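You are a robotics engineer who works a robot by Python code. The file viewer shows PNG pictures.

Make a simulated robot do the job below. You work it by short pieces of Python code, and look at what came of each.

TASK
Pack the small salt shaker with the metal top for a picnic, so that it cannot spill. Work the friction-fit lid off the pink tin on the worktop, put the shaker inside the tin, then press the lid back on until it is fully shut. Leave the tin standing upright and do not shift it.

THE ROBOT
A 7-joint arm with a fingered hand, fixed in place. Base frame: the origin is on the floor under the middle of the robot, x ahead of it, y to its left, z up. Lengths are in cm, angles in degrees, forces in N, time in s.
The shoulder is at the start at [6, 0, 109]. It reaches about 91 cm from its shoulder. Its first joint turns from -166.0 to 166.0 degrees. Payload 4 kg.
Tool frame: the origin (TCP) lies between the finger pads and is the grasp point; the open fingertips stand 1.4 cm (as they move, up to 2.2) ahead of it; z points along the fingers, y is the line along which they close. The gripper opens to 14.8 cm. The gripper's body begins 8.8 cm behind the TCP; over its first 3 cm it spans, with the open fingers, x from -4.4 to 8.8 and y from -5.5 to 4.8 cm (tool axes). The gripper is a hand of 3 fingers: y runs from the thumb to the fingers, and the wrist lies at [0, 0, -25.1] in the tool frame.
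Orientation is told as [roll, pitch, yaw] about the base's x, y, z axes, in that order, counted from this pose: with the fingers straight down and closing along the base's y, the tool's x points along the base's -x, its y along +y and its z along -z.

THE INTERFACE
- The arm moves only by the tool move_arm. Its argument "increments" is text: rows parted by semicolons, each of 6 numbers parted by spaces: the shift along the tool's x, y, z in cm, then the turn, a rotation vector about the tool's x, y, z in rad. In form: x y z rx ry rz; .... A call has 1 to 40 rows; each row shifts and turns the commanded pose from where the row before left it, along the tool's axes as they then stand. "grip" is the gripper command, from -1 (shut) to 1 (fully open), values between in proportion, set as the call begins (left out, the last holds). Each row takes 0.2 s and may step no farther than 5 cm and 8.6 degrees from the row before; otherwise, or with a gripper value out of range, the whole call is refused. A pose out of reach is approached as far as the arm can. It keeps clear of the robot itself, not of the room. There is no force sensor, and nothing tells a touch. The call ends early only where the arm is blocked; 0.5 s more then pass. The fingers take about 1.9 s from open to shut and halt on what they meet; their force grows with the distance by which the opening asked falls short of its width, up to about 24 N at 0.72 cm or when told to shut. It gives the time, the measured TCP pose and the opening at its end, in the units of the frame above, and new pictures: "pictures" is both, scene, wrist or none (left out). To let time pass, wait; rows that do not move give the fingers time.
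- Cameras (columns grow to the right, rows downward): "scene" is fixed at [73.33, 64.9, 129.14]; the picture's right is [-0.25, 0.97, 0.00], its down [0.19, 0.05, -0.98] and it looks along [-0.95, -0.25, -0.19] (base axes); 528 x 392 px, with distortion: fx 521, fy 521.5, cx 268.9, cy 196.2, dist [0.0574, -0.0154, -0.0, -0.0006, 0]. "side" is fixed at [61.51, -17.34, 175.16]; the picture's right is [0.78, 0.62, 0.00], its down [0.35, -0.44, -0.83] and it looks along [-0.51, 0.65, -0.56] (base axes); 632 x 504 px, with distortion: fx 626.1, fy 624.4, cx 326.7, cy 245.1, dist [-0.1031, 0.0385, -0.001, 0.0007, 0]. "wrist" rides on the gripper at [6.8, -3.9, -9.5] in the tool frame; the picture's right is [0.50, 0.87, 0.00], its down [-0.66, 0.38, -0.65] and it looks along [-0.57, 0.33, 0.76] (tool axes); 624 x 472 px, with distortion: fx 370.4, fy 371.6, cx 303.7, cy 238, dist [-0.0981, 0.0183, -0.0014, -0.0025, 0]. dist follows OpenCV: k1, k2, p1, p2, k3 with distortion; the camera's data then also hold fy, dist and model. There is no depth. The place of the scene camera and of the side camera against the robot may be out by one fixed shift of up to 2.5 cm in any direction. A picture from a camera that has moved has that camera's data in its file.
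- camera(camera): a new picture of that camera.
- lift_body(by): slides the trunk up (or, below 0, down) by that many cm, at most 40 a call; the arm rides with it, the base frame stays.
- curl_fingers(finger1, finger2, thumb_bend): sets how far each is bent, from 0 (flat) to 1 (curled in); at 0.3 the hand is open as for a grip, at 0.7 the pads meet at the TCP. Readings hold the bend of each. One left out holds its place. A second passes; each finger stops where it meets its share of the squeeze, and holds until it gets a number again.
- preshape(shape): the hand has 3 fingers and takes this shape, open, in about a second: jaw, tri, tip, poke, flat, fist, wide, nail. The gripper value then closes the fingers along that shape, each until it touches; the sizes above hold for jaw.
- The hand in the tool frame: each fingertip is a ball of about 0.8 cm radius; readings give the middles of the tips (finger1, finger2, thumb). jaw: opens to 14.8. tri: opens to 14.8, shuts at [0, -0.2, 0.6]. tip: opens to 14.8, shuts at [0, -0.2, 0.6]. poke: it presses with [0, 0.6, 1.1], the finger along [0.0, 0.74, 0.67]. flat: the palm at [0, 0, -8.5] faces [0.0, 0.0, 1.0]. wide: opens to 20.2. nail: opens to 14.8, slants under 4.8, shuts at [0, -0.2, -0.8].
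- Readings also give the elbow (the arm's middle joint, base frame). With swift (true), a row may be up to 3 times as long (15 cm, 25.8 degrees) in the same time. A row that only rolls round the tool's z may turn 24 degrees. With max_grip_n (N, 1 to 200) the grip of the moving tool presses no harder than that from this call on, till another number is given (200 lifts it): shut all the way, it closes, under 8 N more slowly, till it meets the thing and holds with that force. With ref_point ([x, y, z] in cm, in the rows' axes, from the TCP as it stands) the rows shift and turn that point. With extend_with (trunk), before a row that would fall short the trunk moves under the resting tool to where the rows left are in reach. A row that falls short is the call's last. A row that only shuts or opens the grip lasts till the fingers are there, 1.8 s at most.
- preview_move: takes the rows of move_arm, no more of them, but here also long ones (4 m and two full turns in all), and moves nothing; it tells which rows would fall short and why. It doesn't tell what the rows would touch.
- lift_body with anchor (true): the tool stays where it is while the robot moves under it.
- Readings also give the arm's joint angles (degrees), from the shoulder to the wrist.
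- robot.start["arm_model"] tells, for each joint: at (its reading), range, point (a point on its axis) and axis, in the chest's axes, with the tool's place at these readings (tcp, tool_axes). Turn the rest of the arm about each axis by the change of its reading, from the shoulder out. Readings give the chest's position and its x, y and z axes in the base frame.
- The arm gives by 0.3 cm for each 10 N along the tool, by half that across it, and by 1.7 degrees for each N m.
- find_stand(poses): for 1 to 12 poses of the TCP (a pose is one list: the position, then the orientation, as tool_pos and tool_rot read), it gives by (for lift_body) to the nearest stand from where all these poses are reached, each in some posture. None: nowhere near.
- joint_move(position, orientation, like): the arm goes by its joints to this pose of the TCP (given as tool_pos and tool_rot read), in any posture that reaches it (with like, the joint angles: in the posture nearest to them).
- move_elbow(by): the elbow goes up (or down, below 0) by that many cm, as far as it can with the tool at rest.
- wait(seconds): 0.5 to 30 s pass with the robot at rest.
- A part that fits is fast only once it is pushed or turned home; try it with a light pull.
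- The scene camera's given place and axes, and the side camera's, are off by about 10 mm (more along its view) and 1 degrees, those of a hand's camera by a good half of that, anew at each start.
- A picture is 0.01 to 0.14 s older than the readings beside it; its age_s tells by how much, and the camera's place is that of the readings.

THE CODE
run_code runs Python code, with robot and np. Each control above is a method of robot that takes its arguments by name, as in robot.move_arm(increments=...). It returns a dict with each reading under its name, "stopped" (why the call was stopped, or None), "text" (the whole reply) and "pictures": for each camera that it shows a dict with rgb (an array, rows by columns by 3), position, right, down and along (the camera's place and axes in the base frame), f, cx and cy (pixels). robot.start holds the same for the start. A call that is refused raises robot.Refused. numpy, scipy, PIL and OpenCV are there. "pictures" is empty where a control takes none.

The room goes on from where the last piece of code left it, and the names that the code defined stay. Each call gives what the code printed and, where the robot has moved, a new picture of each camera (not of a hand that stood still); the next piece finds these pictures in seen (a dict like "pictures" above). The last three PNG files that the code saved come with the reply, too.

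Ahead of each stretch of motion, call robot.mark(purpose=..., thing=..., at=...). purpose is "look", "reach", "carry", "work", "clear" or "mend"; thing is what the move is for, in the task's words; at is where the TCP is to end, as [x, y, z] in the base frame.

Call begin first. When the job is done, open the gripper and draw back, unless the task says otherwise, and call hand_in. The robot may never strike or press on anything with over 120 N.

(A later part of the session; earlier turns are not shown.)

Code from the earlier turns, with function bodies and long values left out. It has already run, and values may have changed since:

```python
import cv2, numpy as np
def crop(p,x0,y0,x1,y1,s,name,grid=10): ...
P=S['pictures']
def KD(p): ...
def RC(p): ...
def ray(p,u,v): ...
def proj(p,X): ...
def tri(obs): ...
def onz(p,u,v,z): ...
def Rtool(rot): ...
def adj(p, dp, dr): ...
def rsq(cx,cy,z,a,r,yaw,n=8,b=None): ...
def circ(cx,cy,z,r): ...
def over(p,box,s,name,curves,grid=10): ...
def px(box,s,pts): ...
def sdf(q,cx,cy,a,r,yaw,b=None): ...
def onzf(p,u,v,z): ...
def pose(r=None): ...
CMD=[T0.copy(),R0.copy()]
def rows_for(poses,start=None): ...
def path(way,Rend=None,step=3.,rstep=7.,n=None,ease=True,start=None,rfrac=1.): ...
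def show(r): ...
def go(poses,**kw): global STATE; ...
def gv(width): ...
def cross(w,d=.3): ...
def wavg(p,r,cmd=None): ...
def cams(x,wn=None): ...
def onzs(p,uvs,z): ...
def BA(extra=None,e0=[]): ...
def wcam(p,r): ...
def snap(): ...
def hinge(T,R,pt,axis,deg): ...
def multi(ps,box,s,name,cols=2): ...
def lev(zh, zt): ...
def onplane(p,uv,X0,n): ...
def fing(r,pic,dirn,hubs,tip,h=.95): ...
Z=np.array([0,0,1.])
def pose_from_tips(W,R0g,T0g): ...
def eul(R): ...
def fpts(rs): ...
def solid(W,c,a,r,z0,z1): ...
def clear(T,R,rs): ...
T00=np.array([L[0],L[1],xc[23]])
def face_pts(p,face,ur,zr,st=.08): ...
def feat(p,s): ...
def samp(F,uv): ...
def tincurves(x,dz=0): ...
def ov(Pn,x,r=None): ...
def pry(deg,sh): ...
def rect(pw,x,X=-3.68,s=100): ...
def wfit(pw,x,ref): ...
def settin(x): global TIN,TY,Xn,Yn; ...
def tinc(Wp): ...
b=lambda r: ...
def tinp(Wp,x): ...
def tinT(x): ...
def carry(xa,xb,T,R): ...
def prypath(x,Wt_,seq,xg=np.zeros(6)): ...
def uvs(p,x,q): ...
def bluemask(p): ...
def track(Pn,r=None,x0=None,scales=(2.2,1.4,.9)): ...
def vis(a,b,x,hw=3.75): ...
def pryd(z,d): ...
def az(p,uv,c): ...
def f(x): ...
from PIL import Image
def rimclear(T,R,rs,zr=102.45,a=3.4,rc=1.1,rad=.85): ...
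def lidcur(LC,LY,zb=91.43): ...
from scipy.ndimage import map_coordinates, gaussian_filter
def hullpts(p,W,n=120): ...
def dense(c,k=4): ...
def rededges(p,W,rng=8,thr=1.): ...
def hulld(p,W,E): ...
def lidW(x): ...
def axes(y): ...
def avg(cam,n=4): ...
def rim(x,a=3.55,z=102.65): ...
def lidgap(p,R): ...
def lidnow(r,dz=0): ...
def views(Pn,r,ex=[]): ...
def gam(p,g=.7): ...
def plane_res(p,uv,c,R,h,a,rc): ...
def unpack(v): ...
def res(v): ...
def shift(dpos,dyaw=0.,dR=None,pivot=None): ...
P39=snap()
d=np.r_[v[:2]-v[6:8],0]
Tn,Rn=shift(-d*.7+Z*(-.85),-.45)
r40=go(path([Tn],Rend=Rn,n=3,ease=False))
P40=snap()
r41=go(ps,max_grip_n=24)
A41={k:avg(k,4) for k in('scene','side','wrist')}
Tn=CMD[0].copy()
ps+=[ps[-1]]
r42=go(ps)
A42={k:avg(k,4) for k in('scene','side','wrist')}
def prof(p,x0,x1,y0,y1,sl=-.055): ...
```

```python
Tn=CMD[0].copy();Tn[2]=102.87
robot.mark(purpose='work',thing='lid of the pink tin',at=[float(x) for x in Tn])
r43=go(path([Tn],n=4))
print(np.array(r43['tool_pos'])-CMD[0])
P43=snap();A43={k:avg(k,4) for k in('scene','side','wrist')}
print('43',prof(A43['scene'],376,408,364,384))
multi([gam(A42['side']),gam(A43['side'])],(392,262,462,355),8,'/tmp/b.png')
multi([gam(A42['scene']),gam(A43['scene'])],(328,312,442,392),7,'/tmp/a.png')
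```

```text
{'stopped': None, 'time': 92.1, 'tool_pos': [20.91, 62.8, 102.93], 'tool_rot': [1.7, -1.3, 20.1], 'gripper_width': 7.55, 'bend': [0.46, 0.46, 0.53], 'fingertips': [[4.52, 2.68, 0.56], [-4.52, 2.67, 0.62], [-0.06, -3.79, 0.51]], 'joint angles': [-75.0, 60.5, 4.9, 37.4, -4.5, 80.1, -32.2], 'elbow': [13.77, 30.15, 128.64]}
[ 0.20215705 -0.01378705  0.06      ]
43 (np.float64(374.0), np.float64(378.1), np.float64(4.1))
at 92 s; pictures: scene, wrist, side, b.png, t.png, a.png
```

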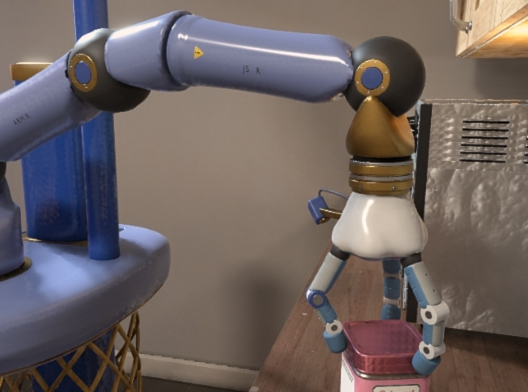

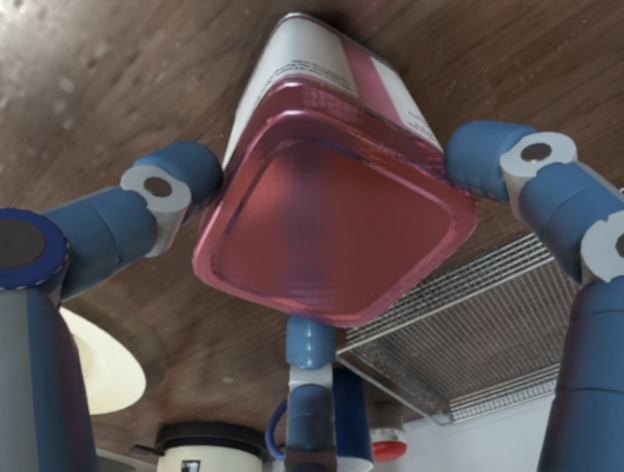

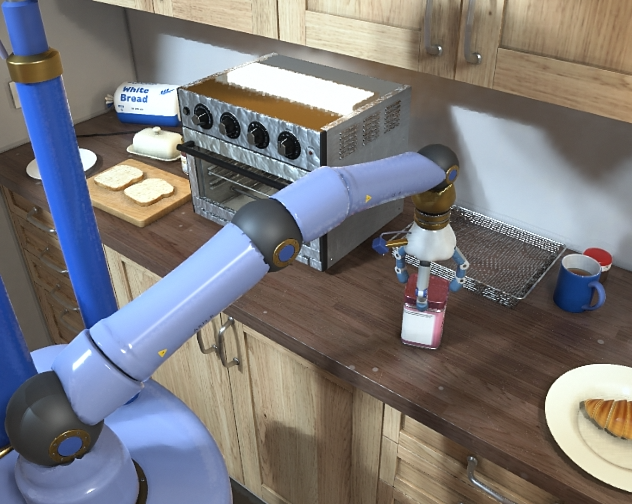

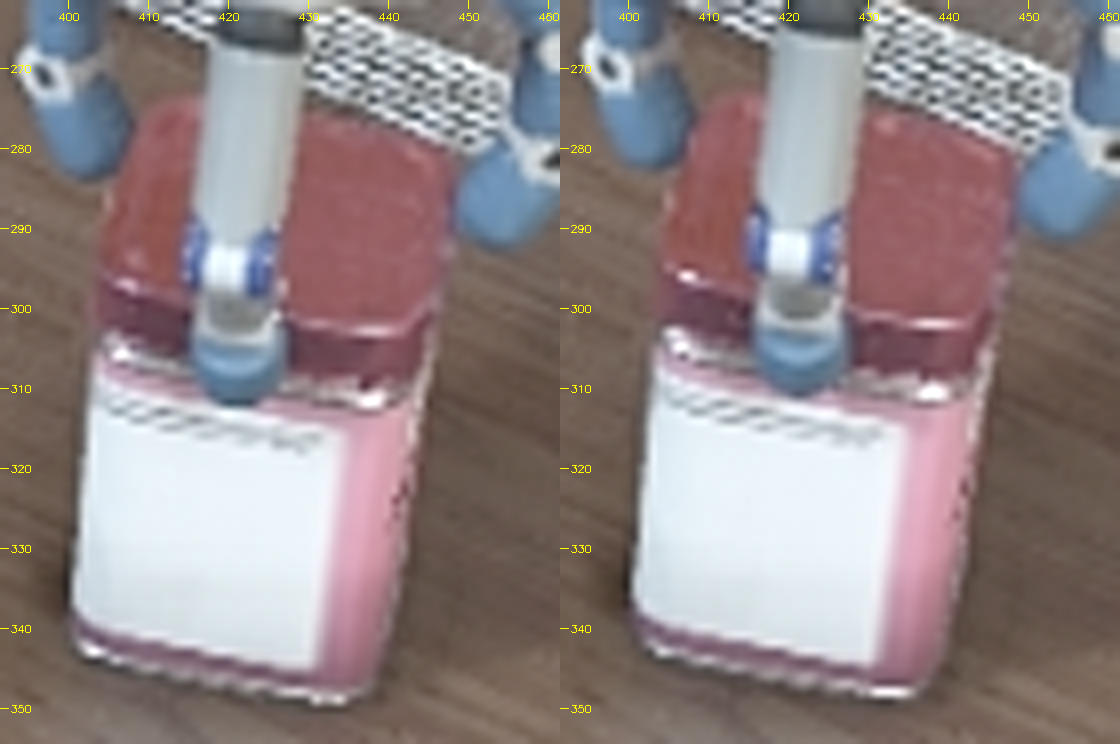

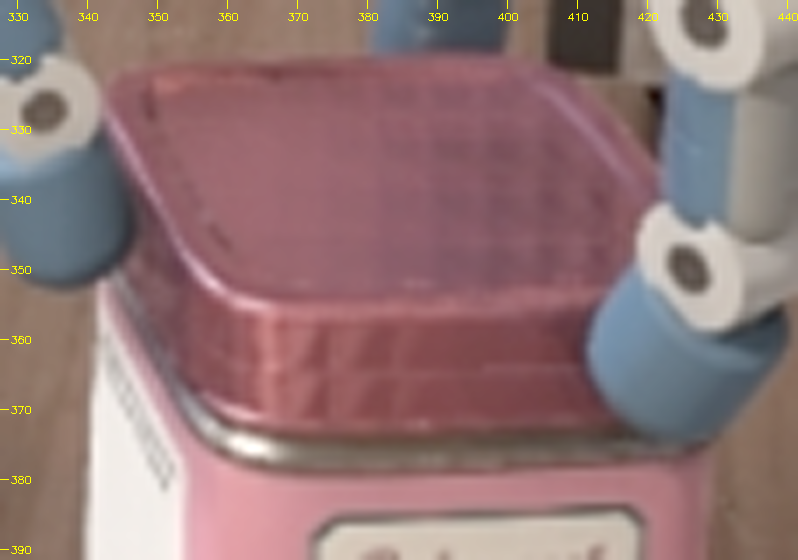

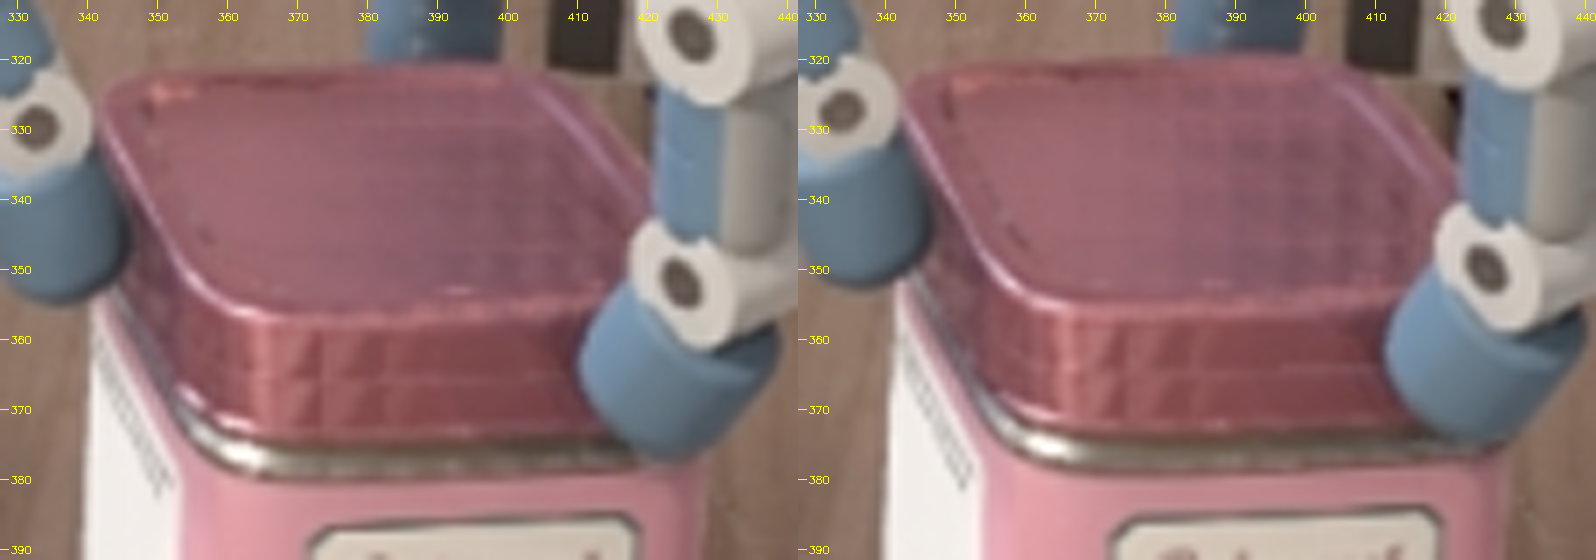

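```python
Tn=CMD[0].copy();Tn[2]=102.55
robot.mark(purpose='work',thing='pink tin',at=[float(x) for x in Tn])
r44=go(path([Tn],n=2,ease=False))
end=np.array([18.5,50.,113.])
robot.mark(purpose='clear',thing='pink tin',at=[float(x) for x in end])
T,R=CMD[0].copy(),CMD[1].copy()
ps=[(T,R)]*3+path([T+[-.1,-.5,7.5],end],n=11)
xt=np.array([20.77,63.41,21.4]);TIN=np.r_[xt[:2],0];TY=xt[2]
print([round(float(clear(p,R_,[6.5]*3)[:,:2].min()),1) for p,R_ in ps])
pv=robot.preview_move(increments=rows_for(ps));print(pv['text'][:60])
assert 'every row' in pv['text']
r45=go(ps,grip=gv(12.0))
P45=snap();A45={k:avg(k,5) for k in('scene','side')}
print('45',prof(A45['scene'],376,408,364,384))
crop(gam(A45['scene']),325,300,445,392,10,'/tmp/a.png')
multi([gam(P['side']),gam(A45['side'])],(340,250,490,410),5,'/tmp/b.png')
```

```text
{'stopped': None, 'time': 92.7, 'tool_pos': [21.02, 62.82, 102.6], 'tool_rot': [1.8, -1.2, 20.2], 'gripper_width': 7.55, 'bend': [0.46, 0.46, 0.53], 'fingertips': [[4.52, 2.68, 0.56], [-4.52, 2.67, 0.62], [-0.06, -3.79, 0.51]], 'joint angles': [-75.1, 60.6, 4.9, 37.4, -4.5, 79.9, -32.1], 'elbow': [13.77, 30.15, 128.64]}
[0.9, 0.9, 0.9, 0.9, 1.5, 3.0, 4.8, 6.3, 7.1, 7.7, 8.2, 9.0, 9.7, 10.2]
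every row is in reach
fingertips at the last pose, as now be
{'stopped': None, 'time': 96.9, 'tool_pos': [18.77, 49.96, 113.11], 'tool_rot': [1.9, -1.3, 20.2], 'gripper_width': 12.38, 'bend': [0.37, 0.37, 0.36], 'fingertips': [[5.88, 3.51, 0.59], [-5.89, 3.32, 0.6], [-0.04, -6.76, 0.59]], 'joint angles': [-73.0, 26.9, 3.9, 79.2, -1.9, 71.6, -33.2], 'elbow': [11.43, 17.54, 143.94]}
45 (np.float64(375.0), np.float64(378.9), np.float64(3.9))
at 97 s; pictures: scene, wrist, side, a.png, t.png, b.png
```

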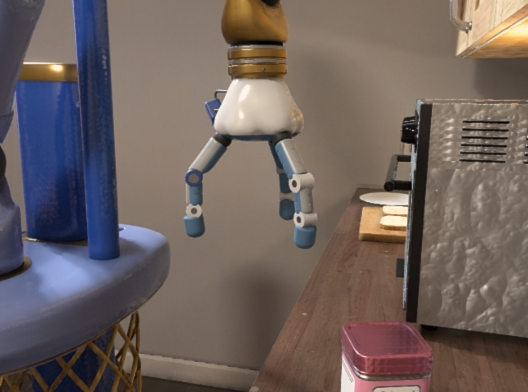

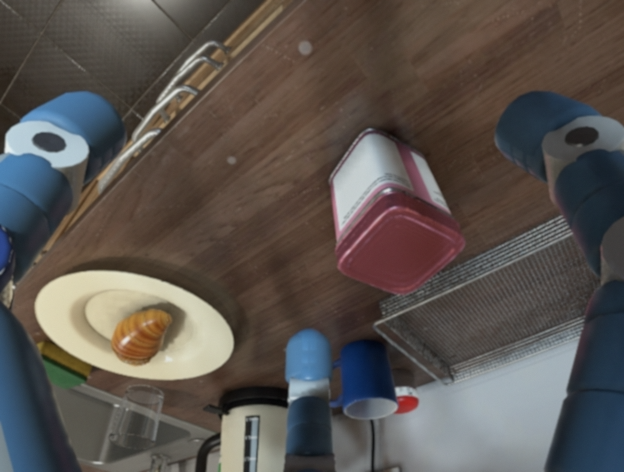

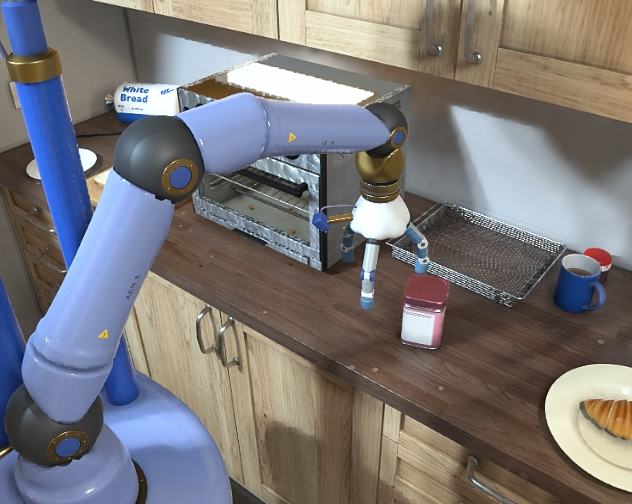

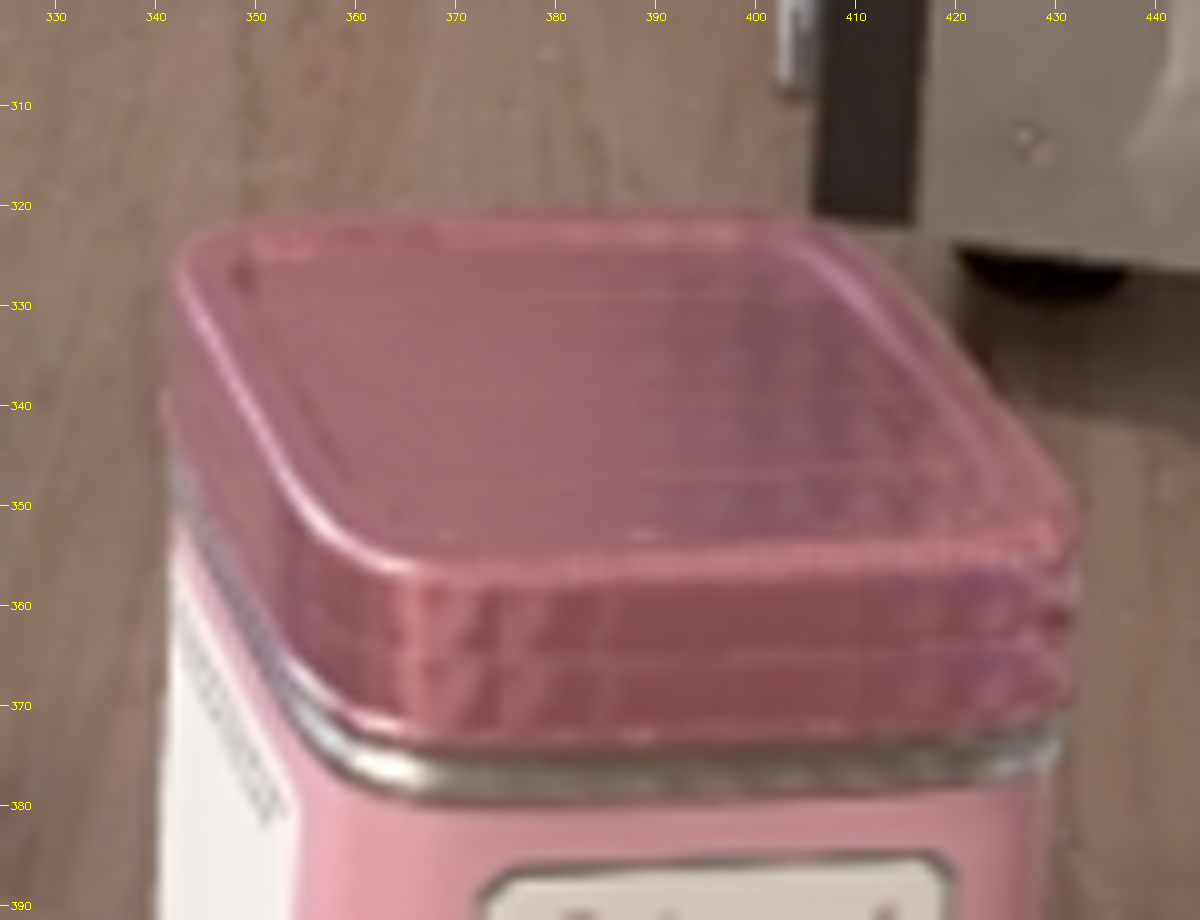

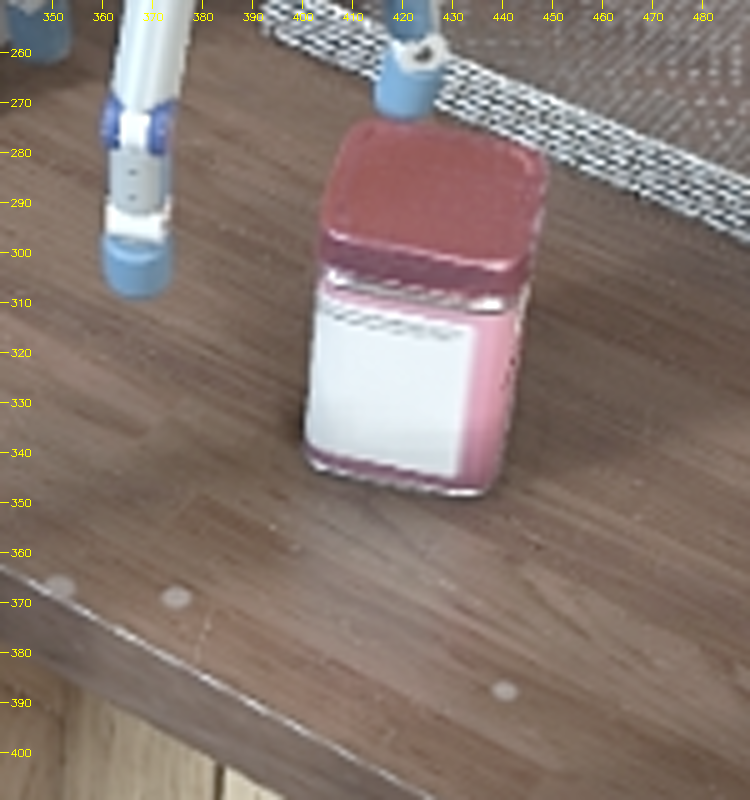

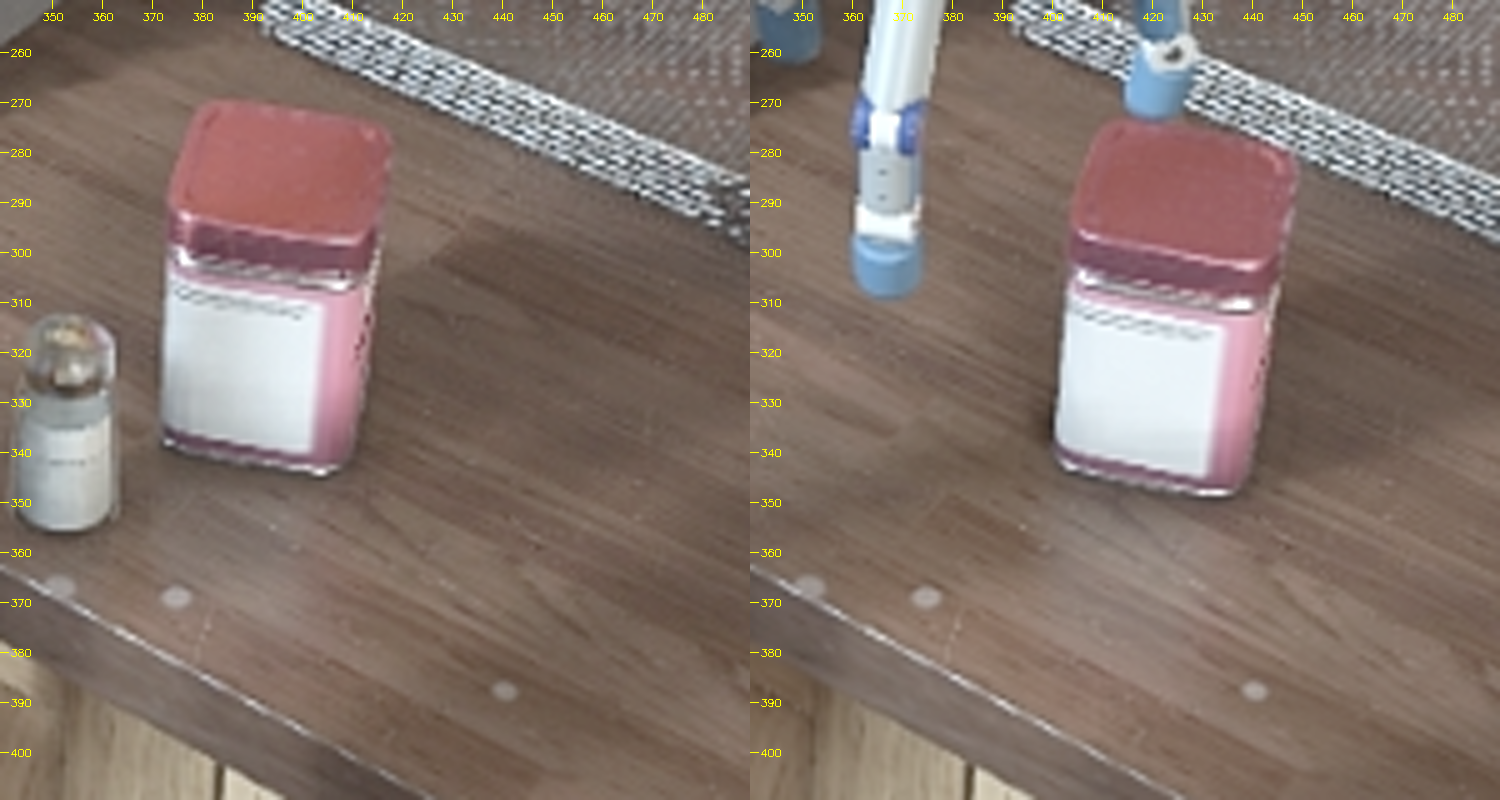

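```python
print('tin start',T00[:2].round(2),'now',xt[:2],'distance',np.linalg.norm(xt[:2]-T00[:2]).round(2))
Image.fromarray(np.hstack([P['side']['rgb'],A45['side']['rgb']])).save('/tmp/a.png')
```

```text
tin start [15.47 61.21] now [20.77 63.41] distance 5.74
at 97 s; pictures: a.png
```

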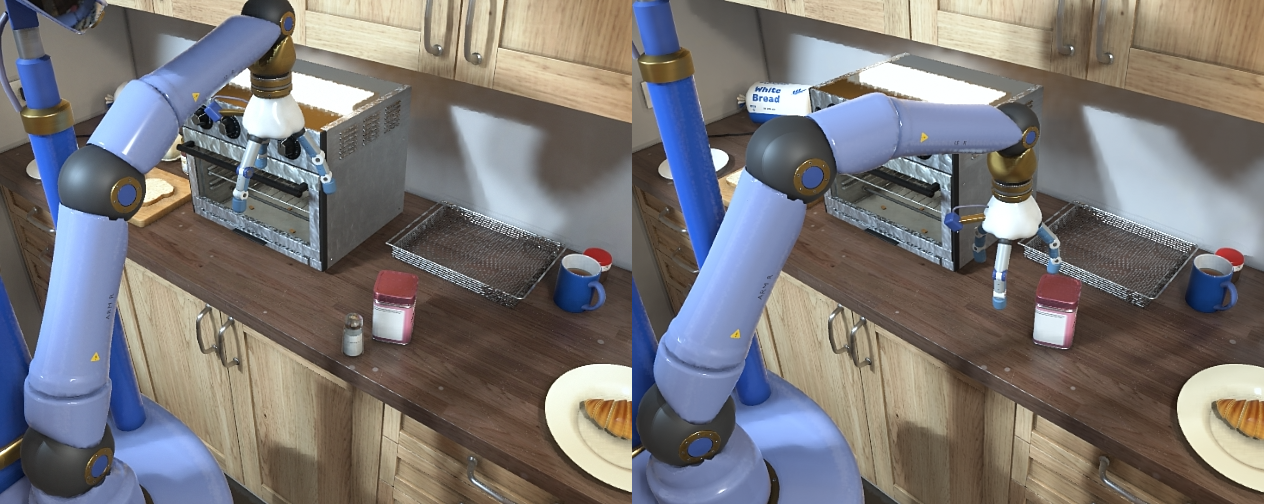

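Request:
hand_in()

```text
Handed in.
```

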